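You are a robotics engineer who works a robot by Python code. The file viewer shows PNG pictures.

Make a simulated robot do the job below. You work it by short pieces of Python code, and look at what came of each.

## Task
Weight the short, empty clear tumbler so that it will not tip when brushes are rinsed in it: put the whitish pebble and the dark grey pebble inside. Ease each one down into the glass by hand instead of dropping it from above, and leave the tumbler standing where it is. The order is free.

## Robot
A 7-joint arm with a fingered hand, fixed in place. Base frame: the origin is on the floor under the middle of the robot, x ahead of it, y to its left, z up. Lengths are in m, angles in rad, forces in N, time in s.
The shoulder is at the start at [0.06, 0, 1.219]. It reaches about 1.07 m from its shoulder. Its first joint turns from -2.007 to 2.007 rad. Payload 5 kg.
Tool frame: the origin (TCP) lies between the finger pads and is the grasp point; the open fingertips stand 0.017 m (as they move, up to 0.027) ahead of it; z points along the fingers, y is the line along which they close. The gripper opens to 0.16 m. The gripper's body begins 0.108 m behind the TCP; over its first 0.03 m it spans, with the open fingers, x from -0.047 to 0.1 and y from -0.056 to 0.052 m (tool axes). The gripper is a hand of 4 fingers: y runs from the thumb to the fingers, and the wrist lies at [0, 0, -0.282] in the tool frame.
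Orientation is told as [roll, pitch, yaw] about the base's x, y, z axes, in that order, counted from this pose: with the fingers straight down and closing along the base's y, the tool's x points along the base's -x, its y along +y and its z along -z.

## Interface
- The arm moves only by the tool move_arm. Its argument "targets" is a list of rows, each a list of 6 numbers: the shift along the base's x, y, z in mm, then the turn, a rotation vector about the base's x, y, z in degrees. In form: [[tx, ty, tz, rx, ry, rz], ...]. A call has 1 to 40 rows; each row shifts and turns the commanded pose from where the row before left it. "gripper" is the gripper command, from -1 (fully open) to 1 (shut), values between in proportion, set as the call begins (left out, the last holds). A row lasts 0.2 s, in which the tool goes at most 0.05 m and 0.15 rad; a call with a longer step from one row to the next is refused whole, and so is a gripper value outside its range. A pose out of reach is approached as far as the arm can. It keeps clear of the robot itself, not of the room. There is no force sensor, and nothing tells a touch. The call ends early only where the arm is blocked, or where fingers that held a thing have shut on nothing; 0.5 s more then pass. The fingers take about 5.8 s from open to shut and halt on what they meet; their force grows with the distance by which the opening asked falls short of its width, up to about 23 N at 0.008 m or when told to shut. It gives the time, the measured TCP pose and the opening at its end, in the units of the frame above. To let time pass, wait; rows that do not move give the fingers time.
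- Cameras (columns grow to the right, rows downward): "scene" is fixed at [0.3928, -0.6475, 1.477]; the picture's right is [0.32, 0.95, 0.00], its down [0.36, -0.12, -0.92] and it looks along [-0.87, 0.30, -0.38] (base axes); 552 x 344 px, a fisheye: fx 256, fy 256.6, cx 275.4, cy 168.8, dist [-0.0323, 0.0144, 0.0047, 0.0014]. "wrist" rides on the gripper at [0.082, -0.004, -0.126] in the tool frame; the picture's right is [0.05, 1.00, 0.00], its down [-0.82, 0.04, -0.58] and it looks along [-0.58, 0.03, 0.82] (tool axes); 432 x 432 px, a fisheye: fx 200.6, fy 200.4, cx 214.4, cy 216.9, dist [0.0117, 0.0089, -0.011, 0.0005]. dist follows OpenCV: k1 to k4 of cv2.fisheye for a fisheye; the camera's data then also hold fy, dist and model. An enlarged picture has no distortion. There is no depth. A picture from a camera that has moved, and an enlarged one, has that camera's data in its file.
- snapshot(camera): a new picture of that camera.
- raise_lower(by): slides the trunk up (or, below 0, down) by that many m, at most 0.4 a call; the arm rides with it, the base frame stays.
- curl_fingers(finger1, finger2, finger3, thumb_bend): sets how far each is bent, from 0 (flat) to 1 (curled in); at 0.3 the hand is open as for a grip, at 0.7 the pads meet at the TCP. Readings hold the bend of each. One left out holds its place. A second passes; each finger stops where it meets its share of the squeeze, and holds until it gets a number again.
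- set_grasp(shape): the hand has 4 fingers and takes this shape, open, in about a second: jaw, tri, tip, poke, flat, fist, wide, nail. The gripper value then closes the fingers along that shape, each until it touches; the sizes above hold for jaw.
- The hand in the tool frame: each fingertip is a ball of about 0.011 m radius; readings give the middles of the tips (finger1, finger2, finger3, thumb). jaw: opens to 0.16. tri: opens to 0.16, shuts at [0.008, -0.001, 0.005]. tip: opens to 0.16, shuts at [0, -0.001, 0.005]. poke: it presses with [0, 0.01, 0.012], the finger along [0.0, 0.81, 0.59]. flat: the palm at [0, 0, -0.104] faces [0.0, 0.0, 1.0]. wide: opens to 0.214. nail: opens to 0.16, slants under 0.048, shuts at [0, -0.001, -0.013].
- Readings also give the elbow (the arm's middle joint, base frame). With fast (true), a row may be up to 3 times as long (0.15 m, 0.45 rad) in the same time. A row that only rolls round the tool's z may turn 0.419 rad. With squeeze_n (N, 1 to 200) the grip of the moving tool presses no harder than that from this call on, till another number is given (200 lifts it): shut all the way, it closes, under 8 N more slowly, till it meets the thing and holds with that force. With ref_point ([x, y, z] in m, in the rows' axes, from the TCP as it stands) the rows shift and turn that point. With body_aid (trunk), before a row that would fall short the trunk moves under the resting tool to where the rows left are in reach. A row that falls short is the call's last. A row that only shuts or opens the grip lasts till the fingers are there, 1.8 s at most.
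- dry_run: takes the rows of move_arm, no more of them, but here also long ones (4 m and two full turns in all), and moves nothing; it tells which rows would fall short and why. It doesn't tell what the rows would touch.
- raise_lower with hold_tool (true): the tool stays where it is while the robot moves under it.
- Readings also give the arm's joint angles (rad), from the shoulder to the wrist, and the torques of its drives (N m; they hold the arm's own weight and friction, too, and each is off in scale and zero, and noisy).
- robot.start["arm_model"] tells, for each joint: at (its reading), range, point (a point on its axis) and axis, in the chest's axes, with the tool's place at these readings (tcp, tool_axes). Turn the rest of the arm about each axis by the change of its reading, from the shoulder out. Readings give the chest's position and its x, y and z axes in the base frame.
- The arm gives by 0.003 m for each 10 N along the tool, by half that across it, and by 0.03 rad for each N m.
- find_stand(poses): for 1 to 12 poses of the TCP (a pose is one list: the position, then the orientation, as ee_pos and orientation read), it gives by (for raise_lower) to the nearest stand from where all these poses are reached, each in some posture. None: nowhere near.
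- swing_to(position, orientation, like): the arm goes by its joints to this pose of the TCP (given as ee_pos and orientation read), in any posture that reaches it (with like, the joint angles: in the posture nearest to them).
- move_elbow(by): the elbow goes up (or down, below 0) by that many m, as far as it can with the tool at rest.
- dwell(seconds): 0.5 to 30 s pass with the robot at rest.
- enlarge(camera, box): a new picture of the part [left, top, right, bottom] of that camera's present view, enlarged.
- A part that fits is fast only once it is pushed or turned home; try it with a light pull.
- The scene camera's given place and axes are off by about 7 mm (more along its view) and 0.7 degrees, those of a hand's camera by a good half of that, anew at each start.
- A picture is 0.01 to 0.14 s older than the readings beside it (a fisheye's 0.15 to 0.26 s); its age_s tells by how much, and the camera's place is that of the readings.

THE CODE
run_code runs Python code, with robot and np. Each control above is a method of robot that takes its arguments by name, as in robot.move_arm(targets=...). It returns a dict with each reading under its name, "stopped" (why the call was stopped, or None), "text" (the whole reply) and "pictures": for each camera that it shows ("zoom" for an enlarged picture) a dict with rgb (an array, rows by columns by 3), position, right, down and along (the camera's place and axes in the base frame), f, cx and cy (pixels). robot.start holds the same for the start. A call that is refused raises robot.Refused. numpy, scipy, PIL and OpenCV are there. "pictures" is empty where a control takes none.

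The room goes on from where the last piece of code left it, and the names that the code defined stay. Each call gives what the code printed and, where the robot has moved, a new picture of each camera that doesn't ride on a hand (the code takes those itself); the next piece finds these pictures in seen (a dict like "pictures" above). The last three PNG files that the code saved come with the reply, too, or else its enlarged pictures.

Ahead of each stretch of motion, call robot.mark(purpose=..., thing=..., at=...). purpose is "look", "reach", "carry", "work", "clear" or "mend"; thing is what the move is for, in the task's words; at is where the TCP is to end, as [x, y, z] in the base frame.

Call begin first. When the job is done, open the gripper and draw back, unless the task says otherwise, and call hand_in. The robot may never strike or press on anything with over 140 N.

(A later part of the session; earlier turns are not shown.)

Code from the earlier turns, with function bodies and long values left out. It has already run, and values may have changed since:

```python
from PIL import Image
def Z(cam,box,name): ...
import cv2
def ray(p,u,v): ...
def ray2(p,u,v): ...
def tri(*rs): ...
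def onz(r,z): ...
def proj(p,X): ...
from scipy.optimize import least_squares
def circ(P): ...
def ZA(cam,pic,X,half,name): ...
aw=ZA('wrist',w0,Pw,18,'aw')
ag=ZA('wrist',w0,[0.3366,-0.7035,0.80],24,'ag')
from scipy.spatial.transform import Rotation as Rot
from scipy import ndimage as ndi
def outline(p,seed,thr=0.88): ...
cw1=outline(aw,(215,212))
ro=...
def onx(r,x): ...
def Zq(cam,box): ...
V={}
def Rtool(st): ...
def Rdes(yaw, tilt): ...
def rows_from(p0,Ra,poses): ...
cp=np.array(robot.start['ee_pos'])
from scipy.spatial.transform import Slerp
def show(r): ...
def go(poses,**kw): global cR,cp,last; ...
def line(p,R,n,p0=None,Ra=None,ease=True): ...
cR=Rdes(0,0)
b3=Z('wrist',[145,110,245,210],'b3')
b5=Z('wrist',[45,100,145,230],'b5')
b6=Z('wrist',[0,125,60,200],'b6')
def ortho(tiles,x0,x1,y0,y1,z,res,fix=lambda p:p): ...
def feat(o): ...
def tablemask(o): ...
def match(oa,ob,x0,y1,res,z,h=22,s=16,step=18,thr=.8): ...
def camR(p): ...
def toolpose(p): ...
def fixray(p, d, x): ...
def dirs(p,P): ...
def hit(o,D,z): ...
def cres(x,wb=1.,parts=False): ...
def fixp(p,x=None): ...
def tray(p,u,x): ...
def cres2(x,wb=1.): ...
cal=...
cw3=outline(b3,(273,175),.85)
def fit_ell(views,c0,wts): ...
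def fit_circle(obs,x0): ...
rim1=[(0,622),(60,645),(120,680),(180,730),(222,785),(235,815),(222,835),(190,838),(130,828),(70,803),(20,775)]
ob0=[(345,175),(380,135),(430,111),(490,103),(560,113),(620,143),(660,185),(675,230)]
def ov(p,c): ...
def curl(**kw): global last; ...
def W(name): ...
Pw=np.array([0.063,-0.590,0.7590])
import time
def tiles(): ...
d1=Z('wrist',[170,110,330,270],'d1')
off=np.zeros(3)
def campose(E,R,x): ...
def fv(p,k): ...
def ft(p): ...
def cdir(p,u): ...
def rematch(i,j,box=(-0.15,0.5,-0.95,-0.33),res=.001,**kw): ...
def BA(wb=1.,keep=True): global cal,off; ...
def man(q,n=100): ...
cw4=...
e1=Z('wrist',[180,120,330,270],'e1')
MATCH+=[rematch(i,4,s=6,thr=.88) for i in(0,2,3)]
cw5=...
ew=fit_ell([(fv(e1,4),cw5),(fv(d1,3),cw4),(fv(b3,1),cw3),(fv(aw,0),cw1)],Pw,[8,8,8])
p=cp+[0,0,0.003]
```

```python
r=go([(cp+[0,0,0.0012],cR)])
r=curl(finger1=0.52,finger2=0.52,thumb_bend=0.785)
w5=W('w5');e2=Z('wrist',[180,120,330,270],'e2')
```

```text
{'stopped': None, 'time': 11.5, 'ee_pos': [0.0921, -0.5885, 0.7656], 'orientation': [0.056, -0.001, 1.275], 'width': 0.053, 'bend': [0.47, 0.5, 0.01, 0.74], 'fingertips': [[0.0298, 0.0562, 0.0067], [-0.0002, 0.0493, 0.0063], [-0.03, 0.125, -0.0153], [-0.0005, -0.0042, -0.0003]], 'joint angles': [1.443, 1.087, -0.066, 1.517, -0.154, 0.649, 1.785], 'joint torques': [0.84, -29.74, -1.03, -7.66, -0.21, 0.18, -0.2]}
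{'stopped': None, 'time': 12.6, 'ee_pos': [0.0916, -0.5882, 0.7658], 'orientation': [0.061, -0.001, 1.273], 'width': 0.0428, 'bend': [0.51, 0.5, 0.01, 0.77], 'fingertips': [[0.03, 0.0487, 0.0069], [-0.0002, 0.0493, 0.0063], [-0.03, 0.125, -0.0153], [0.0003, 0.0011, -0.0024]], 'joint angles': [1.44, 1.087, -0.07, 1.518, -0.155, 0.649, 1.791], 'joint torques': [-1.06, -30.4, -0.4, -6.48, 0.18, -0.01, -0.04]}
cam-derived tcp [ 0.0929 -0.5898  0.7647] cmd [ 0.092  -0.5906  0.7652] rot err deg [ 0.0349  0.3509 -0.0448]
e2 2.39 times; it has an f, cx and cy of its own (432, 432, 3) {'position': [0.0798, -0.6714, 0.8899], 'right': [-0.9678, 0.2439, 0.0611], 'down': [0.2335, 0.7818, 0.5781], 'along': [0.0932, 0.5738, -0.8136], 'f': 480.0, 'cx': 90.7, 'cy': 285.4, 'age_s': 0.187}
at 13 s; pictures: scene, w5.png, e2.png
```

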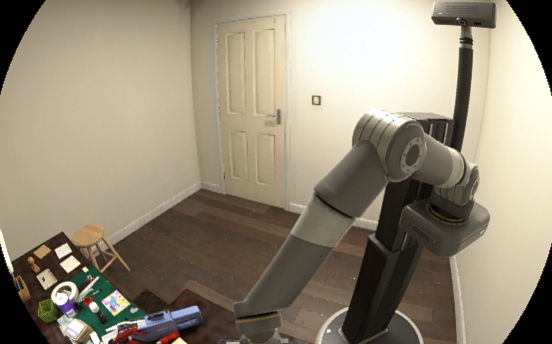

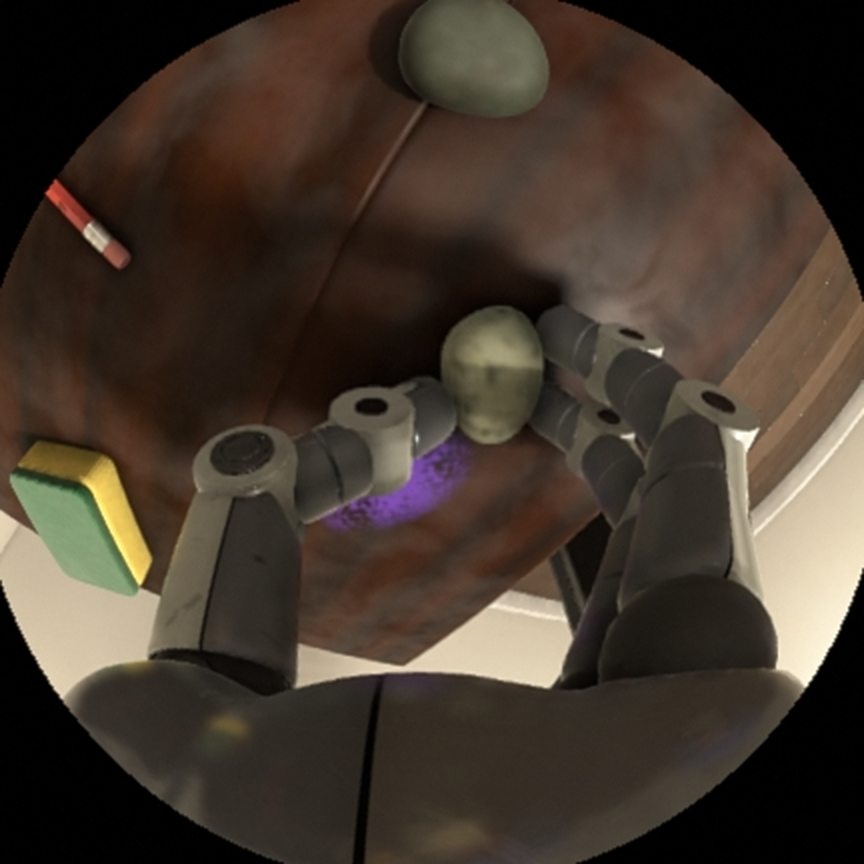

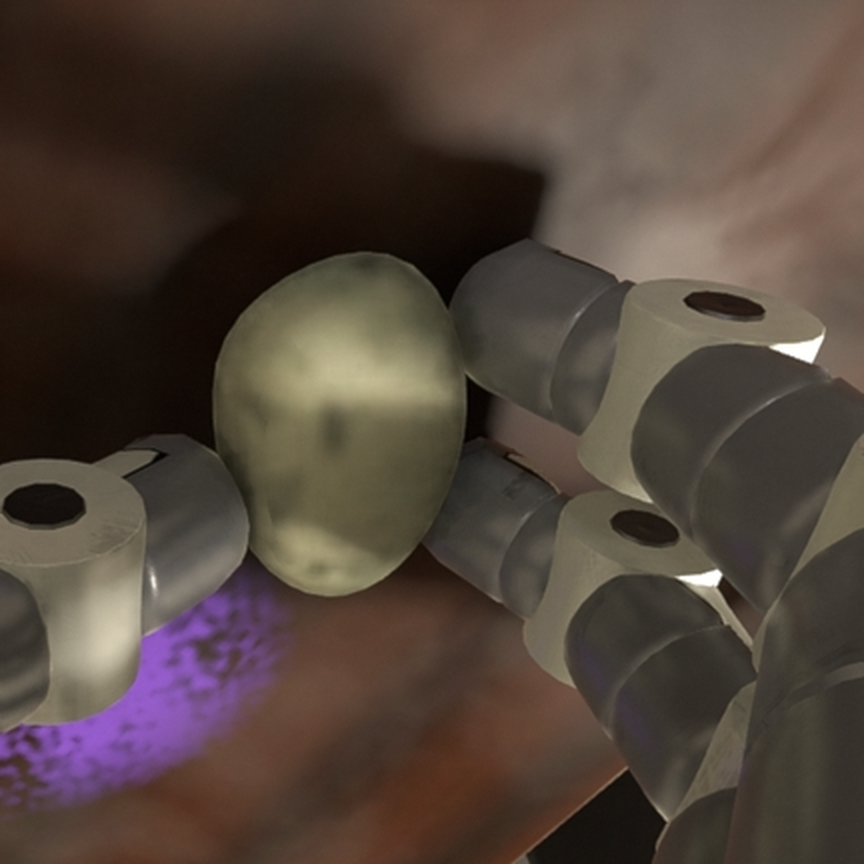

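```python
robot.mark(purpose='carry',thing='whitish pebble',at=[0.385,-0.69,0.85])
p0=cp.copy()
r=go([(p0+[0,0,.003],cR),(p0+[0,0,.011],cR),(p0+[.002,-.001,.025],cR),(p0+[.006,-.002,.04],cR)])
w5=W('w5');e3=Z('wrist',[180,120,330,270],'e3')
V[5]=dict(st=last,w=w5,tiles=tiles(),cmd=cp.copy());V[5]['E'],V[5]['R']=toolpose(w5)
```

```text
{'stopped': None, 'time': 13.8, 'ee_pos': [0.0981, -0.5905, 0.8047], 'orientation': [0.058, 0.0, 1.273], 'width': 0.0423, 'bend': [0.51, 0.5, 0.01, 0.77], 'fingertips': [[0.0299, 0.048, 0.0074], [-0.0002, 0.0493, 0.0063], [-0.03, 0.125, -0.0153], [0.0009, 0.0008, -0.0023]], 'joint angles': [1.438, 1.011, -0.059, 1.548, -0.185, 0.705, 1.789], 'joint torques': [0.59, -29.8, -1.45, -8.04, -0.11, 0.03, -0.09]}
cam-derived tcp [ 0.0997 -0.5908  0.8036] cmd [ 0.098  -0.5926  0.8052] rot err deg [ 0.0171  0.2046 -0.0701]
e3 2.39 times; it has an f, cx and cy of its own (432, 432, 3) {'position': [0.0862, -0.6723, 0.9288], 'right': [-0.9679, 0.2443, 0.0586], 'down': [0.2324, 0.7819, 0.5785], 'along': [0.0956, 0.5735, -0.8136], 'f': 480.0, 'cx': 90.7, 'cy': 285.4, 'age_s': 0.187}
at 14 s; pictures: scene, w5.png, e3.png
```

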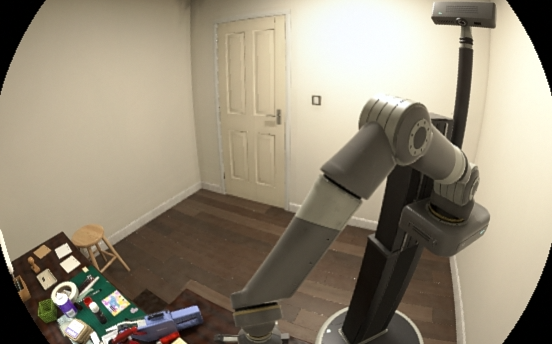

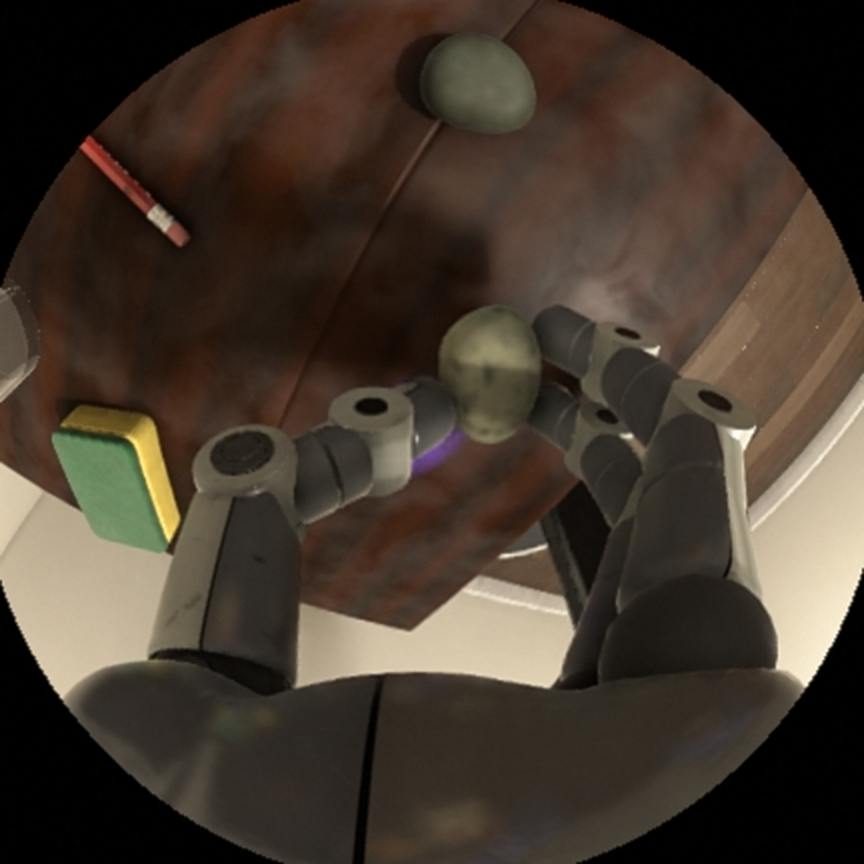

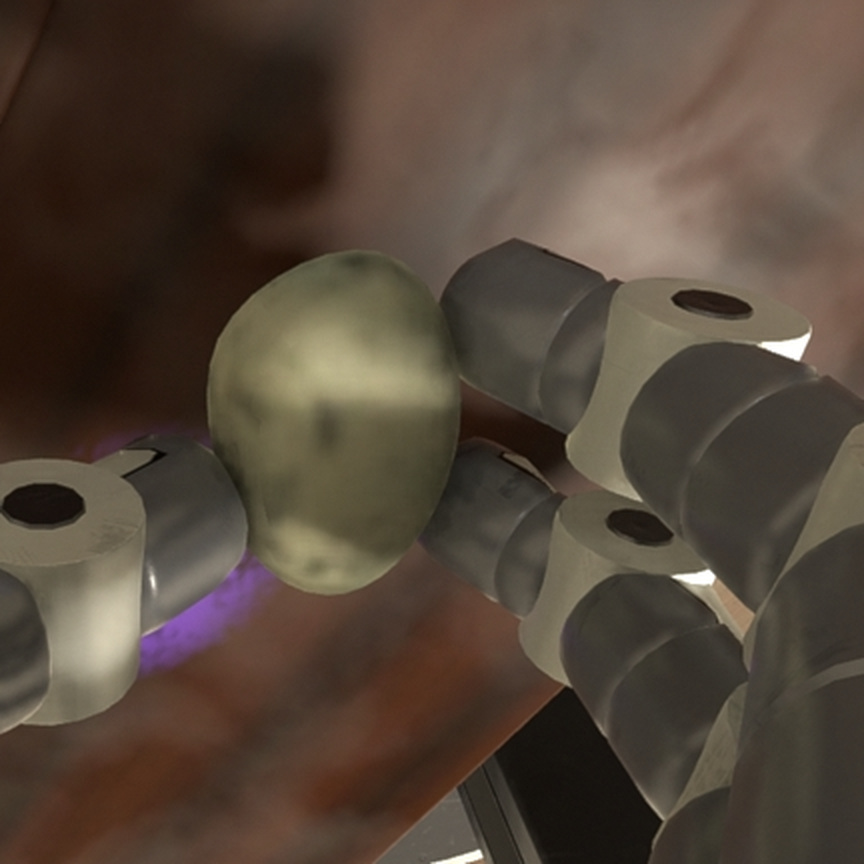

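```python
MATCH+=[rematch(i,5,s=6,thr=.88) for i in(0,2,3)];BA()
for n,p,q,x in [('f1 j2',e3,(712,303),.0415),('f2 j2',e3,(640,526),.0115),('f1 j1',w5,(715,400),.0425),('t j2',e3,(44,503),.014),('t j1',w5,(240,453),.016)]:
    print(n,onx(ray2(ft(p),*q),x))
cw6=man([(355,250),(398,260),(430,292),(452,345),(460,400),(452,465),(428,525),(388,570),(333,594),(285,582),(250,548),(212,445),(207,400),(218,340),(255,290),(302,264)])
def fit_in_hand(p,c,e,x0):
    o=ft(p)['position'];D=np.array([ray(ft(p),*q)[1] for q in c])
    def res(x):
        M=np.diag(1/np.array(e))@Rot.from_euler('z',x[3]).as_matrix().T
        oo=M@(o-x[:3]);DD=D@M.T;DD/=np.linalg.norm(DD,axis=1)[:,None];return (np.linalg.norm(np.cross(DD,oo),axis=1)-1)*.018
    s=least_squares(res,x0,x_scale=[.01,.01,.01,1]);print(s.x[:3],np.degrees(s.x[3]),np.std(s.fun));return s.x
fit_in_hand(e1,cw5,[.0267,.0185,.017],[.012,.03,.007,0]);hw=fit_in_hand(e3,cw6,[.0267,.0185,.017],[.012,.03,.007,0])
def fit_glass(obs,bots,x0):
    def res(x): return np.array([np.linalg.norm(onz(ray2(p,*q),x[2])[:2]-x[:2])-x[3] for p,Q in obs for q in Q]+[np.linalg.norm(onz(ray2(p,*q),cal[6])[:2]-x[:2])-x[4] for p,Q in bots for q in Q])
    s=least_squares(res,x0,x_scale=.01);print('glass',s.x,np.std(s.fun));return s.x
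gl=fit_glass([(fv(ag,0),ro),(fv(b6,1),rim1)],[(fv(ag,0),ob0),(fv(b5,1),[(5,238),(60,270),(115,320),(160,385),(176,440)])],[.35,-.7,.84,.04,.036])
ib=[(385,178),(420,152),(480,145),(550,160),(615,197),(655,255),(640,305),(590,335),(510,342),(440,323),(385,285),(358,235)]
for z in(.754,.756,.758,.76): print(z,circ([onz(ray2(fv(ag,0),*q),z) for q in ib]))
```

```text
cal [-0.0051  0.0027  0.003  -0.0005 -0.0021 -0.0031  0.7473] sd [0.0003 0.0004 0.0006 0.0009 0.0007 0.0033 0.0009] off [ 0.0012  0.0019 -0.0003] med mm [(145, 0.14), (128, 0.16), (170, 0.07), (45, 0.11), (36, 0.17), (27, 0.16), (19, 0.19), (70, 0.19), (55, 0.14), (67, 0.14), (84, 0.11)]
last view [ 0.099  -0.5919  0.8018] over table 0.054454379007440434
f1 j2 [ 0.0415  0.0618 -0.0151]
f2 j2 [ 0.0115  0.0633 -0.0156]
f1 j1 [ 0.0425  0.0667 -0.0556]
t j2 [ 0.014  -0.0146 -0.0208]
t j1 [ 0.016  -0.0456 -0.0487]
[0.0113 0.0316 0.0062] -4.7855463304704395 0.00046792786133006324
[0.0122 0.025  0.0064] -6.733051748943664 0.0004403043672255865
glass [ 0.3431 -0.6987  0.8392  0.0404  0.0353] 0.0005567722386912606
0.754 (array([ 0.3452, -0.6984]), np.float64(0.0315), np.float64(0.0007))
0.756 (array([ 0.3429, -0.6977]), np.float64(0.0313), np.float64(0.0007))
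0.758 (array([ 0.3406, -0.697 ]), np.float64(0.0312), np.float64(0.0007))
0.76 (array([ 0.3383, -0.6963]), np.float64(0.0311), np.float64(0.0006))
at 14 s; pictures: none, as the robot has not moved
```

```python
from scipy.optimize import fsolve
def finger(b):
    y=0.0905-0.2*(b-0.3);B=np.array([.037,-.108]);u=lambda a:np.array([np.sin(a),np.cos(a)])
    def fk(q):
        j1=B+.0622*u(q[0]);j2=j1+.0415*u(q[0]-q[1]);return j1,j2,j2+.0248*u(q[0]-1.68*q[1])
    q=fsolve(lambda q:fk(q)[2]-[y,.0064],[.55,.5]);j1,j2,t=fk(q);return np.array([t,j2,j1,B])
for b in(.3,.38,.44,.508,.56): print(b,finger(b)[:3].ravel())
RI,RO,RB,DEP=.0373,.0404,.0318,.082
def gsdf(P):  # signed distance to glass wall (rim at z=0), with normal
    r=np.hypot(P[:,0],P[:,1])+1e-9;z=P[:,2];sl=(RI-RB)/DEP
    rm=(RI+RO)/2+sl*np.minimum(z,0);h=(RO-RI)/2
    dz=np.maximum(z+h,0);dr=r-rm;d=np.hypot(dr,dz)
    n=np.stack([P[:,0]/r*dr,P[:,1]/r*dr,dz-sl*dr*(dz==0)],1)/d[:,None]
    return d-h,n
def Rg(t): return Rdes(0,t)
def handpts(F,thumb):
    P=[];r=[]
    for x in(0,.03):
        for a,b,rr in((0,1,.011),(1,2,.0112),(2,3,.0125)):
            for s in np.linspace(0,1,12): P.append([x,*(F[a]*(1-s)+F[b]*s)]);r.append(rr)
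        d=(F[0]-F[1])/np.linalg.norm(F[0]-F[1]);nb=np.array([d[1],-d[0]])
        for dx in(-.005,.005): P.append([x+dx,*(F[0]+.012*d+.012*nb)]);r.append(0)
    for a,b in((0,1),(1,2)):
        for s in np.linspace(0,1,8): P.append([0,*(thumb[a]*(1-s)+thumb[b]*s)]);r.append(.013)
    d=(thumb[0]-thumb[1])/np.linalg.norm(thumb[0]-thumb[1]);nb=np.array([-d[1],d[0]])
    for dx in(-.006,.006):
        for l in(.013,.007,0): P.append([dx,*(thumb[0]+l*d+.0135*nb)]);r.append(0)
    return np.array(P),np.array(r)
def sphere(n):
    i=np.arange(n)+.5;ph=np.arccos(1-2*i/n);th=np.pi*(1+5**.5)*i;return np.stack([np.cos(th)*np.sin(ph),np.sin(th)*np.sin(ph),np.cos(ph)],1)
def pebble(a,b,cup,cdn,n=2500):
    S=sphere(n);return S*np.stack([np.full(n,a),np.full(n,b),np.where(S[:,2]>0,cdn,cup)],1)
PBw=pebble(.0267,.0185,.015,.012)
TH=np.array([[.0008,-.0023],[-.0146,-.0208],[-.0456,-.0487]])
def tool_origin(F,ty,tz,t): return np.array([0,ty,tz])-Rg(t)@np.r_[.015,F[0]]
def clear(F,thumb,ty,tz,t,peb=None,O=None):
    O=tool_origin(F,ty,tz,t) if O is None else O;P,r=handpts(F,thumb);d=gsdf(O+P@Rg(t).T)[0]-r
    out=[d[:76].min(),d[76:].min()]
    if peb is not None: out.append(gsdf(O+peb@Rg(t).T)[0].min())
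    return np.array(out)
F=finger(.508);peb=PBw@Rot.from_euler('z',hw[3]).as_matrix().T+hw[:3]
for t in(20,25,30,35,40,45):
    for ty in(.006,.004,.002,0,-.002):
        for tz in np.arange(.02,-.04,-.0005):
            c=clear(F,TH,ty,tz,t,peb)
            if c[0]<.002 or c[1]<.002 or c[2]<.0003: break
        O=tool_origin(F,ty,tz,t);print(t,ty,'tipz',round(tz,4),'clear',c*1000,'peb c',O+Rg(t)@hw[:3],'bottom',round((O+peb@Rg(t).T)[:,2].min(),4))
```

```text
0.3 [ 0.0905  0.0064  0.0868 -0.0181  0.073  -0.0573]
0.38 [ 0.0745  0.0064  0.0803 -0.0177  0.0752 -0.0589]
0.44 [ 0.0625  0.0064  0.073  -0.0161  0.0734 -0.0575]
0.508 [ 0.0489  0.0064  0.0633 -0.0138  0.0693 -0.0549]
0.56 [ 0.0385  0.0064  0.055  -0.0122  0.0649 -0.0524]
20 0.006 tipz -0.004 clear [1.6355 6.9465 3.9933] peb c [ 0.0028 -0.0165  0.0041] bottom -0.0088
20 0.004 tipz -0.005 clear [1.9752 6.7417 2.2448] peb c [ 0.0028 -0.0185  0.0031] bottom -0.0098
20 0.002 tipz -0.0065 clear [2.2287 5.5449 0.1138] peb c [ 0.0028 -0.0205  0.0016] bottom -0.0113
20 0 tipz -0.004 clear [5.0779 8.4131 0.1943] peb c [ 0.0028 -0.0225  0.0041] bottom -0.0088
20 -0.002 tipz -0.0025 clear [ 7.2559 10.3934 -0.0388] peb c [ 0.0028 -0.0245  0.0056] bottom -0.0073
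25 0.006 tipz -0.0015 clear [ 1.6336 11.9708  7.0706] peb c [ 0.0028 -0.0157  0.0086] bottom -0.0049
25 0.004 tipz -0.0025 clear [ 1.8217 12.0733  5.4199] peb c [ 0.0028 -0.0177  0.0076] bottom -0.0059
25 0.002 tipz -0.004 clear [ 1.9144 11.2847  3.3636] peb c [ 0.0028 -0.0197  0.0061] bottom -0.0074
25 0 tipz -0.0065 clear [1.7913 9.0198 0.5934] peb c [ 0.0028 -0.0217  0.0036] bottom -0.0099
25 -0.002 tipz -0.005 clear [ 3.9484 10.8536  0.2974] peb c [ 0.0028 -0.0237  0.0051] bottom -0.0084
30 0.006 tipz 0.001 clear [ 1.7105 18.0053 10.339 ] peb c [ 0.0028 -0.0147  0.0129] bottom -0.001
30 0.004 tipz -0.0 clear [ 1.7631 17.6019  8.8174] peb c [ 0.0028 -0.0167  0.0119] bottom -0.002
30 0.002 tipz -0.0015 clear [ 1.7091 17.0008  6.8283] peb c [ 0.0028 -0.0187  0.0104] bottom -0.0035
30 0 tipz -0.003 clear [ 1.9828 15.615   4.7543] peb c [ 0.0028 -0.0207  0.0089] bottom -0.005
30 -0.002 tipz -0.006 clear [ 1.7283 12.7749  1.5974] peb c [ 0.0028 -0.0227  0.0059] bottom -0.008
35 0.006 tipz 0.0035 clear [ 1.8475 24.3017 13.6065] peb c [ 0.0028 -0.0136  0.0172] bottom 0.0027
35 0.004 tipz 0.0025 clear [ 1.7848 23.6124 12.1874] peb c [ 0.0028 -0.0156  0.0162] bottom 0.0017
35 0.002 tipz 0.0015 clear [ 1.9852 23.1013 10.6666] peb c [ 0.0028 -0.0176  0.0152] bottom 0.0007
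35 0 tipz -0.0005 clear [ 1.7594 21.2397  8.3043] peb c [ 0.0028 -0.0196  0.0132] bottom -0.0013
35 -0.002 tipz -0.0025 clear [ 1.8825 19.2198  5.8691] peb c [ 0.0028 -0.0216  0.0112] bottom -0.0033
40 0.006 tipz 0.0055 clear [ 1.5653 30.1511 16.4749] peb c [ 0.0028 -0.0123  0.0208] bottom 0.0057
40 0.004 tipz 0.005 clear [ 1.8752 29.7737 15.5179] peb c [ 0.0028 -0.0143  0.0203] bottom 0.0052
40 0.002 tipz 0.004 clear [ 1.9854 28.9944 14.0922] peb c [ 0.0028 -0.0163  0.0193] bottom 0.0042
40 0 tipz 0.0025 clear [ 1.9887 27.2922 12.1946] peb c [ 0.0028 -0.0183  0.0178] bottom 0.0027
40 -0.002 tipz 0.0005 clear [ 1.8652 25.1534  9.8157] peb c [ 0.0028 -0.0203  0.0158] bottom 0.0007
45 0.006 tipz 0.008 clear [ 1.7812 36.4682 19.6244] peb c [ 0.0028 -0.0109  0.0249] bottom 0.0092
45 0.004 tipz 0.007 clear [ 1.5833 35.3178 18.3795] peb c [ 0.0028 -0.0129  0.0239] bottom 0.0082
45 0.002 tipz 0.006 clear [ 1.6593 33.9966 17.0149] peb c [ 0.0028 -0.0149  0.0229] bottom 0.0072
45 0 tipz 0.005 clear [ 1.9916 32.7166 15.5649] peb c [ 0.0028 -0.0169  0.0219] bottom 0.0062
45 -0.002 tipz 0.0035 clear [ 1.9719 30.9891 13.6589] peb c [ 0.0028 -0.0189  0.0204] bottom 0.0047
at 14 s; pictures: none, as the robot has not moved
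```

```python
def skew(r):
    K=np.zeros((len(r),3,3));K[:,0,1]=-r[:,2];K[:,0,2]=r[:,1];K[:,1,0]=r[:,2];K[:,1,2]=-r[:,0];K[:,2,0]=-r[:,1];K[:,2,1]=r[:,0];return K
def simulate(keys,PB,h,muw=.5,muf=1.,err=(0,0,0),m=.07,dt=.002,obst=None):
    keys=np.array(keys,float);T=np.arange(0,keys[-1,0],dt)
    Q=np.stack([np.interp(T,keys[:,0],keys[:,i]) for i in range(1,5)],1)
    bs=np.linspace(.3,.56,27);FT=np.array([finger(b) for b in bs])
    from scipy.interpolate import interp1d
    Fs=interp1d(bs,FT,axis=0)(Q[:,3]);th=np.radians(Q[:,2])[:,None]
    rel=Fs-Fs[0,0];Y=Q[:,:1]+rel[...,0]*np.cos(th)-rel[...,1]*np.sin(th)+err[1];Zz=Q[:,1:2]-rel[...,0]*np.sin(th)-rel[...,1]*np.cos(th)+err[2]
    J=np.stack([np.stack([np.full_like(Y,x+err[0]),Y,Zz],-1) for x in(-.015,.015)],1);Jv=np.gradient(J,dt,axis=0)
    com=PB.mean(0)*.75;B=PB-com;ax=abs(B).max(0);I0=m/5*np.array([ax[1]**2+ax[2]**2,ax[0]**2+ax[2]**2,ax[0]**2+ax[1]**2])
    R=Rg(Q[0,2])@Rot.from_euler('z',h[3]).as_matrix();c=tool_origin(Fs[0],*Q[0,:3])+Rg(Q[0,2])@h[:3]+R@com+err
    v=np.zeros(6);log=[];k=900.
    for i in range(len(T)):
        P=c+B@R.T;C=[]
        d,n=gsdf(P);s=d<0;C.append((P[s],d[s],n[s],np.zeros((s.sum(),3)),np.full(s.sum(),muw)));nw=s.sum()
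        d=P[:,2]+DEP;s=d<0;C.append((P[s],d[s],np.tile([0,0,1.],(s.sum(),1)),np.zeros((s.sum(),3)),np.full(s.sum(),muw)))
        if obst is not None:
            q=(P-obst[0])@obst[2]/obst[1];f=np.linalg.norm(q,axis=1);g=(q/obst[1])@obst[2].T;gn=np.linalg.norm(g,axis=1);d=f*(f-1)/gn;s=d<0
            C.append((P[s],d[s],g[s]/gn[s,None],np.zeros((s.sum(),3)),np.full(s.sum(),muw)))
        nf=0
        for f in(0,1):
            best=None
            for l in(0,1):
                a,b=J[i,f,l],J[i,f,l+1];t=np.clip((P-a)@(b-a)/((b-a)@(b-a)),0,1)[:,None];w=P-a-t*(b-a);L=np.linalg.norm(w,axis=1);s=L<.011
                if l==1: s&=t[:,0]>0
                if s.any(): C.append((P[s],L[s]-.011,w[s]/L[s,None],Jv[i,f,l]*(1-t[s])+Jv[i,f,l+1]*t[s],np.full(s.sum(),muf)));nf+=1
        p,d,n,vo,mu=[np.concatenate(x) for x in zip(*C)]
        Mm=np.zeros((6,6));Mm[:3,:3]=m*np.eye(3);Mm[3:,3:]=R@np.diag(I0)@R.T
        rhs0=Mm@v+dt*np.r_[0,0,-9.81*m,0,0,0];vn=np.linalg.solve(Mm,rhs0);fw=np.zeros(3)
        if len(p):
            Jc=np.concatenate([np.tile(np.eye(3),(len(p),1,1)),-skew(p-c)],2);NN=n[:,:,None]*n[:,None,:];vn=v.copy()
            for it in range(4):
                u=Jc@vn-vo;un=(u*n).sum(1);ut=u-un[:,None]*n;cn=k*dt+3;fn=np.maximum(-k*d-cn*un,0);act=fn>0
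                Dm=(cn*act)[:,None,None]*NN+(mu*fn/np.maximum(np.linalg.norm(ut,axis=1),3e-4))[:,None,None]*(np.eye(3)-NN)
                f0=(-k*d*act)[:,None]*n+np.einsum('nij,nj->ni',Dm,vo)
                vn=np.linalg.solve(Mm+dt*np.einsum('nia,nib->ab',Jc,Dm@Jc),rhs0+dt*np.einsum('nia,ni->a',Jc,f0))
            fw=(f0-np.einsum('nij,nj->ni',Dm,Jc@vn))[:nw].sum(0)
        v=vn;c=c+dt*v[:3];R=cv2.Rodrigues(dt*v[3:])[0]@R
        log.append(np.r_[T[i],c,np.linalg.norm(v[:3]),np.hypot(*fw[:2]),P[:,2].min(),nf,J[i,0,0,1:],abs(R[2])])
    return np.array(log)
def summ(L):
    f=ndi.uniform_filter1d(L[:,5],50);lastc=np.nonzero(L[:,7])[0][-1];mom=f*(L[:,3]+.092)
    return f"vmax {L[:,4].max():.2f}@{L[L[:,4].argmax(),0]:.1f} Fwall {f.max():.2f}@{L[f.argmax(),0]:.1f} mom {mom.max():.3f}@{L[mom.argmax(),0]:.1f} lastcontact t {L[lastc,0]:.1f} bottom {L[lastc,6]:.3f} end {L[-1,1:4]} axes {L[-1,10:]}"
b0=.508
keys=[(0,-.002,-.005,27,b0),(.4,-.002,-.005,27,b0),(.9,-.006,-.014,18,b0),(1.5,-.007,-.030,8,b0),(2.3,-.005,-.058,2,b0),(2.5,-.005,-.058,2,b0),(3.2,-.005,-.058,2,.42),(3.6,-.005,-.058,2,.42)]
THo=np.array([[-.042,.0035],[-.047,-.021],[-.065,-.057]])
for kk in keys: print(kk,clear(finger(kk[4]),THo,*kk[1:4],O=tool_origin(finger(b0),*kk[1:4]))*1000)
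t0=time.time()
for muw in(.3,.6,1.):
    L=simulate(keys,PBw,hw,muw);print(muw,summ(L),time.time()-t0)
    if muw==.6: print(L[::100].round(3))
```

```text
(0, -0.002, -0.005, 27, 0.508) [ 3.2745 45.3267]
(0.4, -0.002, -0.005, 27, 0.508) [ 3.2745 45.3267]
(0.9, -0.006, -0.014, 18, 0.508) [ 5.3868 42.4275]
(1.5, -0.007, -0.03, 8, 0.508) [ 5.8168 45.2692]
(2.3, -0.005, -0.058, 2, 0.508) [ 2.2205 46.9944]
(2.5, -0.005, -0.058, 2, 0.508) [ 2.2205 46.9944]
(3.2, -0.005, -0.058, 2, 0.42) [-3.3624 46.9944]
(3.6, -0.005, -0.058, 2, 0.42) [-3.3624 46.9944]
0.3 vmax 1.24@0.3 Fwall 0.49@0.0 mom 0.050@0.0 lastcontact t 0.0 bottom -0.006 end [ 0.008  -0.1343 -0.0696] axes [0.0001 0.0023 1.    ] 1.7195754051208496
0.6 vmax 1.24@0.3 Fwall 0.54@0.0 mom 0.055@0.0 lastcontact t 0.0 bottom -0.006 end [ 0.0011 -0.0691 -0.0677] axes [0.0011 0.0018 1.    ] 3.2886548042297363
[[ 0.     0.003 -0.023  0.006  0.01   0.    -0.008  2.    -0.002 -0.005
   0.053  0.451  0.891]
 [ 0.2    0.003 -0.046  0.011  0.148  0.122 -0.005  0.    -0.002 -0.005
   0.091  0.806  0.585]
 [ 0.4    0.003 -0.078 -0.066  0.089  0.    -0.082  0.    -0.002 -0.005
   0.065  0.551  0.832]
 [ 0.6    0.002 -0.067 -0.068  0.12   0.    -0.082  0.    -0.004 -0.009
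   0.017  0.164  0.986]
 [ 0.8    0.001 -0.069 -0.068  0.099  0.    -0.082  0.    -0.005 -0.012
   0.009  0.018  1.   ]
 [ 1.     0.001 -0.07  -0.068  0.073  0.    -0.082  0.    -0.006 -0.017
   0.011  0.066  0.998]
 [ 1.2    0.001 -0.068 -0.068  0.053  0.    -0.082  0.    -0.006 -0.022
   0.009  0.063  0.998]
 [ 1.4    0.001 -0.07  -0.068  0.038  0.    -0.082  0.    -0.007 -0.027
   0.003  0.044  0.999]
 [ 1.6    0.001 -0.069 -0.068  0.027  0.    -0.082  0.    -0.007 -0.034
   0.001  0.028  1.   ]
 [ 1.8    0.001 -0.069 -0.068  0.019  0.    -0.082  0.    -0.006 -0.04
   0.002  0.022  1.   ]
 [ 2.     0.001 -0.069 -0.068  0.013  0.    -0.082  0.    -0.006 -0.048
   0.002  0.02   1.   ]
 [ 2.2    0.001 -0.069 -0.068  0.009  0.    -0.082  0.    -0.005 -0.055
   0.002  0.008  1.   ]
 [ 2.4    0.001 -0.069 -0.068  0.006  0.    -0.082  0.    -0.005 -0.058
   0.002  0.008  1.   ]
 [ 2.6    0.001 -0.069 -0.068  0.004  0.    -0.082  0.    -0.002 -0.058
   0.001  0.002  1.   ]
 [ 2.8    0.001 -0.069 -0.068  0.003  0.    -0.082  0.     0.003 -0.058
   0.     0.001  1.   ]
 [ 3.     0.001 -0.069 -0.068  0.002  0.    -0.082  0.     0.008 -0.058
   0.001  0.004  1.   ]
 [ 3.2    0.001 -0.069 -0.068  0.001  0.    -0.082  0.     0.013 -0.059
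   0.001  0.     1.   ]
 [ 3.4    0.001 -0.069 -0.068  0.001  0.    -0.082  0.     0.013 -0.059
   0.001  0.004  1.   ]]
1.0 vmax 1.25@0.4 Fwall 0.54@0.0 mom 0.056@0.0 lastcontact t 0.0 bottom -0.006 end [ 0.0005 -0.066  -0.0677] axes [0.0012 0.0023 1.    ] 4.866084337234497
at 14 s; pictures: none, as the robot has not moved
```

```python
def draw(p,cam,sets,name):
    a=cv2.resize(p['rgb'],None,fx=2,fy=2,interpolation=cv2.INTER_CUBIC)
    for P,col,hull in sets:
        uv=((proj(cam,P)+.5)*2-.5)
        if hull: cv2.polylines(a,[cv2.convexHull(uv.astype(np.int32))],True,col,1)
        else:
            for u,v in uv: cv2.circle(a,(int(round(u)),int(round(v))),1,col,-1)
    Image.fromarray(a).save(name+'.png')
S=sphere(600)
def plan_outline(p,c,cen,Rax):
    Q=np.array([onz(ray(p,*q),cen[2]) for q in c])-cen;Q=Q@Rax;an=np.arctan2(Q[:,1],Q[:,0]);o=np.argsort(an)
    g=np.linspace(-np.pi,np.pi,180,endpoint=False);return g,ndi.gaussian_filter1d(np.interp(g,an[o],np.hypot(Q[o,0],Q[o,1]),period=2*np.pi),1.5,mode='wrap')
def pebble2(g,rad,cup,cdn,n=2500):
    S=sphere(n);r=np.interp(np.arctan2(S[:,1],S[:,0]),g,rad,period=2*np.pi)
    return S*np.stack([r,r,np.where(S[:,2]>0,cdn,cup)],1)
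PBw=pebble2(*plan_outline(fv(b3,1),cw3,ew[:3],Rdes(76,0)),.015,.011)
peb=PBw@Rot.from_euler('z',hw[3]).as_matrix().T+hw[:3]
draw(e3,ft(e3),[(peb,(255,0,0),1)]+[(np.array(c)+S*r,(0,255,255),1) for c,r in zip(last['fingertips'],(.011,.011,.011,.013))],'ov')
print([round(1000*(np.linalg.norm(peb-np.array(c),axis=1).min()-r),1) for c,r in zip(last['fingertips'],(.011,.011,.011,.013))])
```

```text
[np.float64(-2.5), np.float64(-3.9), np.float64(79.5), np.float64(-3.0)]
at 14 s; pictures: ov.png
```

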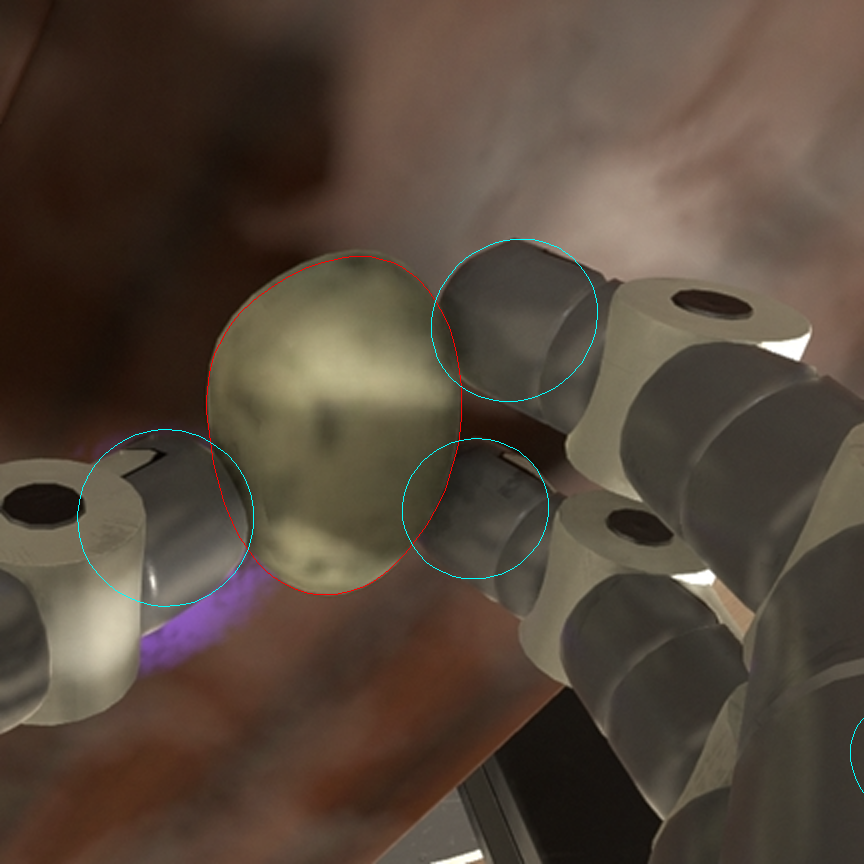

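```python
def simulate(keys,PB,h,muw=.5,muf=1.,err=(0,0,0),m=.07,dt=.002,obst=None,rf=.0098):
    keys=np.array(keys,float);T=np.arange(0,keys[-1,0],dt)
    Q=np.stack([np.interp(T,keys[:,0],keys[:,i]) for i in range(1,5)],1)
    bs=np.linspace(.3,.56,27);FT=np.array([finger(b) for b in bs])
    from scipy.interpolate import interp1d
    Fs=interp1d(bs,FT,axis=0)(Q[:,3]);th=np.radians(Q[:,2])[:,None]
    rel=Fs-Fs[0,0];Y=Q[:,:1]+rel[...,0]*np.cos(th)-rel[...,1]*np.sin(th)+err[1];Zz=Q[:,1:2]-rel[...,0]*np.sin(th)-rel[...,1]*np.cos(th)+err[2]
    J=np.stack([np.stack([np.full_like(Y,x+err[0]),Y,Zz],-1) for x in(-.015,.015)],1);Jv=np.gradient(J,dt,axis=0)
    com=PB.mean(0)*.75;B=PB-com;ax=abs(B).max(0);I0=m/5*np.array([ax[1]**2+ax[2]**2,ax[0]**2+ax[2]**2,ax[0]**2+ax[1]**2])
    R=Rg(Q[0,2])@Rot.from_euler('z',h[3]).as_matrix();c=tool_origin(Fs[0],*Q[0,:3])+Rg(Q[0,2])@h[:3]+R@com+err
    for it in range(100):
        if min(np.linalg.norm(c+B@R.T-J[0,f,0],axis=1).min() for f in(0,1))>rf-.0001: break
        c=c-Rg(Q[0,2])[:,1]*.0001
    gap0=gsdf(c+B@R.T)[0].min()
    while gsdf(c+B@R.T)[0].min()<-.0001: c=c+[0,0,.0001]
    v=np.zeros(6);log=[];k=900.
    for i in range(len(T)):
        P=c+B@R.T;C=[]
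        d,n=gsdf(P);s=d<0;C.append((P[s],d[s],n[s],np.zeros((s.sum(),3)),np.full(s.sum(),muw)));nw=s.sum()
        d=P[:,2]+DEP;s=d<0;C.append((P[s],d[s],np.tile([0,0,1.],(s.sum(),1)),np.zeros((s.sum(),3)),np.full(s.sum(),muw)))
        if obst is not None:
            q=(P-obst[0])@obst[2]/obst[1];f=np.linalg.norm(q,axis=1);g=(q/obst[1])@obst[2].T;gn=np.linalg.norm(g,axis=1);d=f*(f-1)/gn;s=d<0
            C.append((P[s],d[s],g[s]/gn[s,None],np.zeros((s.sum(),3)),np.full(s.sum(),muw)))
        nf=0
        for f in(0,1):
            for l in(0,1):
                a,b=J[i,f,l],J[i,f,l+1];t=np.clip((P-a)@(b-a)/((b-a)@(b-a)),0,1)[:,None];w=P-a-t*(b-a);L=np.linalg.norm(w,axis=1);s=L<rf
                if l==1: s&=t[:,0]>0
                if s.any(): C.append((P[s],L[s]-rf,w[s]/L[s,None],Jv[i,f,l]*(1-t[s])+Jv[i,f,l+1]*t[s],np.full(s.sum(),muf)));nf+=1
        p,d,n,vo,mu=[np.concatenate(x) for x in zip(*C)]
        Mm=np.zeros((6,6));Mm[:3,:3]=m*np.eye(3);Mm[3:,3:]=R@np.diag(I0)@R.T
        rhs0=Mm@v+dt*np.r_[0,0,-9.81*m,0,0,0];vn=np.linalg.solve(Mm,rhs0);fw=np.zeros(3)
        if len(p):
            Jc=np.concatenate([np.tile(np.eye(3),(len(p),1,1)),-skew(p-c)],2);NN=n[:,:,None]*n[:,None,:];vn=v.copy()
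            for it in range(4):
                u=Jc@vn-vo;un=(u*n).sum(1);ut=u-un[:,None]*n;cn=k*dt+3;fn=np.maximum(-k*d-cn*un,0);act=fn>0
                Dm=(cn*act)[:,None,None]*NN+(mu*fn/np.maximum(np.linalg.norm(ut,axis=1),3e-4))[:,None,None]*(np.eye(3)-NN)
                f0=(-k*d*act)[:,None]*n+np.einsum('nij,nj->ni',Dm,vo)
                vn=np.linalg.solve(Mm+dt*np.einsum('nia,nib->ab',Jc,Dm@Jc),rhs0+dt*np.einsum('nia,ni->a',Jc,f0))
            fw=(f0-np.einsum('nij,nj->ni',Dm,Jc@vn))[:nw].sum(0)
        v=vn;c=c+dt*v[:3];R=cv2.Rodrigues(dt*v[3:])[0]@R
        log.append(np.r_[T[i],c,np.linalg.norm(v[:3]),np.hypot(*fw[:2]),P[:,2].min(),nf,J[i,0,0,1:],abs(R[2])])
    simulate.gap0=gap0
    return np.array(log)
np.set_printoptions(linewidth=200)
keys=[(0,.001,-.004,26,b0),(.4,.001,-.004,26,b0),(.9,-.005,-.013,20,b0),(1.5,-.007,-.030,9,b0),(2.3,-.008,-.058,3,b0),(2.5,-.008,-.058,3,b0),(3.2,-.008,-.058,3,.43),(3.6,-.008,-.058,3,.43)]
for kk in keys: print(kk,clear(finger(kk[4]),THo,*kk[1:4],O=tool_origin(finger(b0),*kk[1:4]))*1000)
for muw in(.25,.5,1.):
    L=simulate(keys,PBw,hw,muw);print(muw,round(simulate.gap0,4),summ(L))
    if muw==.5: print(L[::100].round(3))
```

```text
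(0, 0.001, -0.004, 26, 0.508) [ 2.1727 43.4408]
(0.4, 0.001, -0.004, 26, 0.508) [ 2.1727 43.4408]
(0.9, -0.005, -0.013, 20, 0.508) [ 4.3367 41.8952]
(1.5, -0.007, -0.03, 9, 0.508) [ 5.3534 44.7046]
(2.3, -0.008, -0.058, 3, 0.508) [ 3.5338 49.7347]
(2.5, -0.008, -0.058, 3, 0.508) [ 3.5338 49.7347]
(3.2, -0.008, -0.058, 3, 0.43) [-0.2545 49.7347]
(3.6, -0.008, -0.058, 3, 0.43) [-0.2545 49.7347]
0.25 0.0026 vmax 0.21@0.0 Fwall 0.79@3.3 mom 0.068@0.6 lastcontact t 3.6 bottom -0.062 end [ 0.0008 -0.0156 -0.0477] axes [0.1214 0.4472 0.8862]
0.5 0.0026 vmax 0.21@0.0 Fwall 1.36@0.7 mom 0.130@0.7 lastcontact t 3.6 bottom -0.062 end [ 0.0008 -0.0156 -0.0477] axes [0.1227 0.4474 0.8859]
[[ 0.     0.003 -0.023  0.008  0.016  0.    -0.005  1.     0.001 -0.004  0.051  0.434  0.899]
 [ 0.2    0.002 -0.024  0.005  0.     0.376 -0.008  1.     0.001 -0.004  0.054  0.337  0.94 ]
 [ 0.4    0.002 -0.024  0.005  0.005  0.522 -0.008  1.     0.001 -0.004  0.055  0.34   0.939]
 [ 0.6    0.001 -0.024  0.004  0.008  0.797 -0.01   2.    -0.001 -0.008  0.043  0.486  0.873]
 [ 0.8    0.001 -0.025  0.003  0.003  0.951 -0.012  2.    -0.004 -0.011  0.044  0.663  0.747]
 [ 1.     0.001 -0.024  0.002  0.019  0.201 -0.015  2.    -0.005 -0.016  0.053  0.817  0.574]
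 [ 1.2    0.001 -0.022 -0.002  0.022  0.254 -0.02   2.    -0.006 -0.022  0.062  0.893  0.445]
 [ 1.4    0.    -0.022 -0.007  0.025  0.242 -0.025  2.    -0.007 -0.027  0.063  0.925  0.374]
 [ 1.6    0.    -0.022 -0.013  0.032  0.247 -0.031  2.    -0.007 -0.034  0.062  0.948  0.311]
 [ 1.8    0.    -0.021 -0.019  0.032  0.257 -0.038  2.    -0.007 -0.04   0.061  0.966  0.251]
 [ 2.     0.    -0.021 -0.026  0.032  0.304 -0.044  2.    -0.008 -0.048  0.059  0.981  0.183]
 [ 2.2    0.    -0.02  -0.032  0.031  0.364 -0.05   2.    -0.008 -0.055  0.056  0.993  0.103]
 [ 2.4    0.    -0.02  -0.035  0.     0.509 -0.054  2.    -0.008 -0.058  0.054  0.997  0.063]
 [ 2.6    0.    -0.02  -0.036  0.016  0.309 -0.055  2.    -0.006 -0.058  0.07   0.97   0.232]
 [ 2.8    0.    -0.019 -0.04   0.017  0.302 -0.057  2.    -0.001 -0.058  0.094  0.857  0.507]
 [ 3.     0.001 -0.017 -0.043  0.021  0.286 -0.059  2.     0.003 -0.059  0.104  0.694  0.712]
 [ 3.2    0.001 -0.016 -0.048  0.025  0.43  -0.062  2.     0.008 -0.059  0.122  0.449  0.885]
 [ 3.4    0.001 -0.016 -0.048  0.     0.582 -0.062  2.     0.008 -0.059  0.122  0.447  0.886]]
1.0 0.0026 vmax 0.21@0.0 Fwall 6.48@0.8 mom 0.614@0.8 lastcontact t 3.6 bottom -0.062 end [ 0.0008 -0.0157 -0.0481] axes [0.138  0.489  0.8613]
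at 14 s; pictures: none, as the robot has not moved
```

```python
def trial(keys,PB=None,h=None,cases=((.3,0),(.6,0),(1.,0),(.6,.002),(.6,-.002),(1.,.002),(1.,-.002),(.3,.002)),**kw):
    PB=PBw if PB is None else PB;h=hw if h is None else h
    print('clear',[round(1000*clear(finger(kk[4]),THo,*kk[1:4],O=tool_origin(finger(keys[0][4]),*kk[1:4]))[0].item(),1) for kk in keys])
    for muw,ey in cases:
        L=simulate(keys,PB,h,muw,err=np.array([0,ey,0]),**kw);print(muw,ey,'gap',round(simulate.gap0,4),'b0',round(L[0,6],4),summ(L)[:-30])
for k0,k1,k2 in [((-.002,-.003,32),(-.003,-.014,20),(-.006,-.030,9)),((-.001,-.004,29),(-.001,-.013,19),(-.005,-.030,9)),((-.004,-.002,37),(-.004,-.013,24),(-.006,-.030,11))]:
    keys=[(0,*k0,b0),(.3,*k0,b0),(.8,*k1,b0),(1.4,*k2,b0),(2.2,-.006,-.062,0,b0),(2.3,-.006,-.062,0,b0),(3.0,-.006,-.062,0,.415),(3.3,-.006,-.062,0,.415)]
    print(k0,k1,k2);trial(keys)
```

```text
(-0.002, -0.003, 32) (-0.003, -0.014, 20) (-0.006, -0.03, 9)
clear [2.7, 2.7, 2.5, 4.7, 4.0, 4.0, -2.6, -2.6]
0.3 0 gap 0.0045 b0 -0.0022 vmax 0.39@3.0 Fwall 0.57@2.2 mom 0.036@0.4 lastcontact t 3.3 bottom -0.082 end [ 0.0028 -0.0122 -0.065
0.6 0 gap 0.0045 b0 -0.0022 vmax 0.42@3.0 Fwall 0.68@0.4 mom 0.067@0.4 lastcontact t 3.3 bottom -0.082 end [ 0.0014 -0.013  -0.067
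1.0 0 gap 0.0045 b0 -0.0022 vmax 0.40@3.0 Fwall 1.49@0.4 mom 0.145@0.4 lastcontact t 3.0 bottom -0.076 end [ 0.0008 -0.0126 -0.068
0.6 0.002 gap 0.0054 b0 -0.0022 vmax 0.41@2.9 Fwall 1.08@0.4 mom 0.105@0.4 lastcontact t 3.0 bottom -0.082 end [ 0.0021 -0.0114 -0.068
0.6 -0.002 gap 0.0037 b0 -0.0022 vmax 0.24@0.0 Fwall 0.88@0.4 mom 0.087@0.4 lastcontact t 3.3 bottom -0.070 end [ 0.0015 -0.0142 -0.056
1.0 0.002 gap 0.0054 b0 -0.0022 vmax 0.43@2.9 Fwall 2.13@0.5 mom 0.205@0.5 lastcontact t 2.9 bottom -0.075 end [ 0.0004 -0.0132 -0.068
1.0 -0.002 gap 0.0037 b0 -0.0022 vmax 0.24@0.0 Fwall 1.88@0.4 mom 0.185@0.4 lastcontact t 3.3 bottom -0.070 end [ 0.0009 -0.0143 -0.056
0.3 0.002 gap 0.0054 b0 -0.0022 vmax 0.39@2.9 Fwall 0.54@2.8 mom 0.043@0.4 lastcontact t 3.3 bottom -0.082 end [ 0.0032 -0.0115 -0.067
(-0.001, -0.004, 29) (-0.001, -0.013, 19) (-0.005, -0.03, 9)
clear [2.4, 2.4, 1.8, 3.9, 4.0, 4.0, -2.6, -2.6]
0.3 0 gap 0.0029 b0 -0.0041 vmax 0.40@3.0 Fwall 0.59@2.2 mom 0.034@0.1 lastcontact t 3.3 bottom -0.082 end [ 0.0025 -0.0124 -0.066
0.6 0 gap 0.0029 b0 -0.0041 vmax 0.42@3.0 Fwall 0.60@0.1 mom 0.059@0.1 lastcontact t 3.3 bottom -0.082 end [ 0.0013 -0.0128 -0.067
1.0 0 gap 0.0029 b0 -0.0041 vmax 0.42@2.9 Fwall 1.04@3.0 mom 0.086@0.1 lastcontact t 2.9 bottom -0.074 end [ 0.0003 -0.0141 -0.067
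0.6 0.002 gap 0.0039 b0 -0.0041 vmax 0.41@2.9 Fwall 0.71@0.1 mom 0.069@0.1 lastcontact t 2.9 bottom -0.077 end [ 0.0013 -0.0117 -0.068
0.6 -0.002 gap 0.002 b0 -0.0041 vmax 0.19@0.0 Fwall 0.72@3.3 mom 0.037@0.1 lastcontact t 3.3 bottom -0.069 end [ 0.0009 -0.0143 -0.055
1.0 0.002 gap 0.0039 b0 -0.0041 vmax 0.41@2.8 Fwall 1.68@2.8 mom 0.110@0.1 lastcontact t 2.8 bottom -0.076 end [ 0.0001 -0.0154 -0.065
1.0 -0.002 gap 0.002 b0 -0.0041 vmax 0.34@3.0 Fwall 0.94@3.1 mom 0.056@0.1 lastcontact t 3.0 bottom -0.078 end [ 0.0002 -0.0141 -0.067
0.3 0.002 gap 0.0039 b0 -0.0041 vmax 0.41@2.9 Fwall 0.54@2.8 mom 0.039@0.1 lastcontact t 3.3 bottom -0.082 end [ 0.0029 -0.0118 -0.067
(-0.004, -0.002, 37) (-0.004, -0.013, 24) (-0.006, -0.03, 11)
clear [2.6, 2.6, 2.0, 3.7, 4.0, 4.0, -2.6, -2.6]
0.3 0 gap 0.0065 b0 0.0001 vmax 0.38@3.0 Fwall 0.54@2.2 mom 0.038@0.4 lastcontact t 3.3 bottom -0.082 end [ 0.0033 -0.0117 -0.065
0.6 0 gap 0.0065 b0 0.0001 vmax 0.44@3.0 Fwall 0.67@0.4 mom 0.067@0.4 lastcontact t 3.3 bottom -0.082 end [ 0.0021 -0.0129 -0.066
1.0 0 gap 0.0065 b0 0.0001 vmax 0.42@3.0 Fwall 1.00@0.4 mom 0.099@0.4 lastcontact t 3.0 bottom -0.075 end [ 0.0004 -0.0133 -0.068
0.6 0.002 gap 0.0073 b0 0.0001 vmax 0.44@2.9 Fwall 0.84@0.1 mom 0.084@0.1 lastcontact t 3.3 bottom -0.082 end [ 0.0028 -0.0118 -0.067
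0.6 -0.002 gap 0.0057 b0 0.0001 vmax 0.30@0.0 Fwall 0.87@0.4 mom 0.087@0.4 lastcontact t 3.3 bottom -0.082 end [ 0.0042 -0.0123 -0.063
1.0 0.002 gap 0.0073 b0 0.0001 vmax 0.41@2.9 Fwall 1.46@0.4 mom 0.143@0.4 lastcontact t 2.9 bottom -0.075 end [ 0.0004 -0.0132 -0.068
1.0 -0.002 gap 0.0057 b0 0.0001 vmax 0.30@0.0 Fwall 1.46@0.4 mom 0.145@0.4 lastcontact t 3.3 bottom -0.069 end [ 0.0009 -0.0143 -0.056
0.3 0.002 gap 0.0073 b0 0.0001 vmax 0.39@2.9 Fwall 0.53@2.8 mom 0.040@0.4 lastcontact t 3.3 bottom -0.082 end [ 0.0036 -0.0113 -0.066
at 14 s; pictures: none, as the robot has not moved
```

```python
YAW=100
def gpose(F,ty,tz,t,tx=0.):
    Rz=Rot.from_euler('z',YAW,degrees=True).as_matrix()
    return gl[:3]+Rz@(tool_origin(F,ty,tz,t)+[tx,0,0]),Rdes(YAW,t)
def bez(p,R,n,c1,c2):
    S=Slerp([0,1],Rot.from_matrix([cR,R]));out=[]
    for i in range(1,n+1):
        t=i/n;s=min(1,0.3*t+0.7*(3*t*t-2*t**3))
        out.append(((1-s)**3*cp+3*(1-s)**2*s*np.array(c1)+3*(1-s)*s*s*np.array(c2)+s**3*np.array(p),S(s).as_matrix()))
    return out
F=finger(b0);p,R=gpose(F,-.001,.028,29);p=p-off
path=bez(p,R,13,cp+[.03,-.01,.08],p+[-.09,.03,.05])
for q,Rq in path:
    c=q+Rq@hw[:3];print(c,round(np.linalg.norm(c[:2]-gl[:2]),3))
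robot.mark(purpose='carry',thing='whitish pebble',at=gpose(F,-.006,-.062,-5)[0].tolist())
r=go(path)
w6=W('w6');g1=Z('wrist',[160,100,330,270],'g1')
V[6]=dict(st=last,w=w6,tiles=tiles(),cmd=cp.copy());V[6]['E'],V[6]['R']=toolpose(w6)
```

```text
[ 0.074  -0.5985  0.808 ] 0.287
[ 0.082  -0.6016  0.8201] 0.279
[ 0.0956 -0.6066  0.8351] 0.264
[ 0.1159 -0.6135  0.8516] 0.243
[ 0.1427 -0.6225  0.8677] 0.214
[ 0.175  -0.6329  0.8817] 0.18
[ 0.2106 -0.6444  0.8922] 0.143
[ 0.2468 -0.656   0.8983] 0.105
[ 0.2811 -0.6671  0.8995] 0.07
[ 0.3111 -0.6768  0.8966] 0.039
[ 0.3353 -0.6848  0.8908] 0.016
[ 0.3527 -0.6906  0.8841] 0.013
[ 0.3629 -0.6941  0.879 ] 0.02
{'stopped': None, 'time': 16.9, 'ee_pos': [0.3808, -0.678, 0.8979], 'orientation': [-0.503, 0.0, 1.746], 'width': 0.0389, 'bend': [0.52, 0.52, 0.01, 0.78], 'fingertips': [[0.0297, 0.0468, 0.0062], [0.0004, 0.046, 0.0059], [-0.03, 0.125, -0.0153], [0.0005, 0.0026, -0.0038]], 'joint angles': [1.487, 1.227, 0.384, 0.951, -0.138, 1.14, 1.206], 'joint torques': [0.66, -34.99, 3.75, -9.96, 0.75, 0.19, -0.05]}
cam-derived tcp [ 0.3799 -0.6772  0.8973] cmd [ 0.3793 -0.6788  0.8968] rot err deg [-0.0579  0.1533 -0.0001]
g1 2.04 times; it has an f, cx and cy of its own (432, 432, 3) {'position': [0.3376, -0.7679, 1.0091], 'right': [-0.8524, -0.2019, -0.4823], 'down': [-0.452, 0.7484, 0.4854], 'along': [0.2629, 0.6318, -0.7291], 'f': 408.7, 'cx': 128.2, 'cy': 307.1, 'age_s': 0.17}
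at 17 s; pictures: scene, w6.png, g1.png
```

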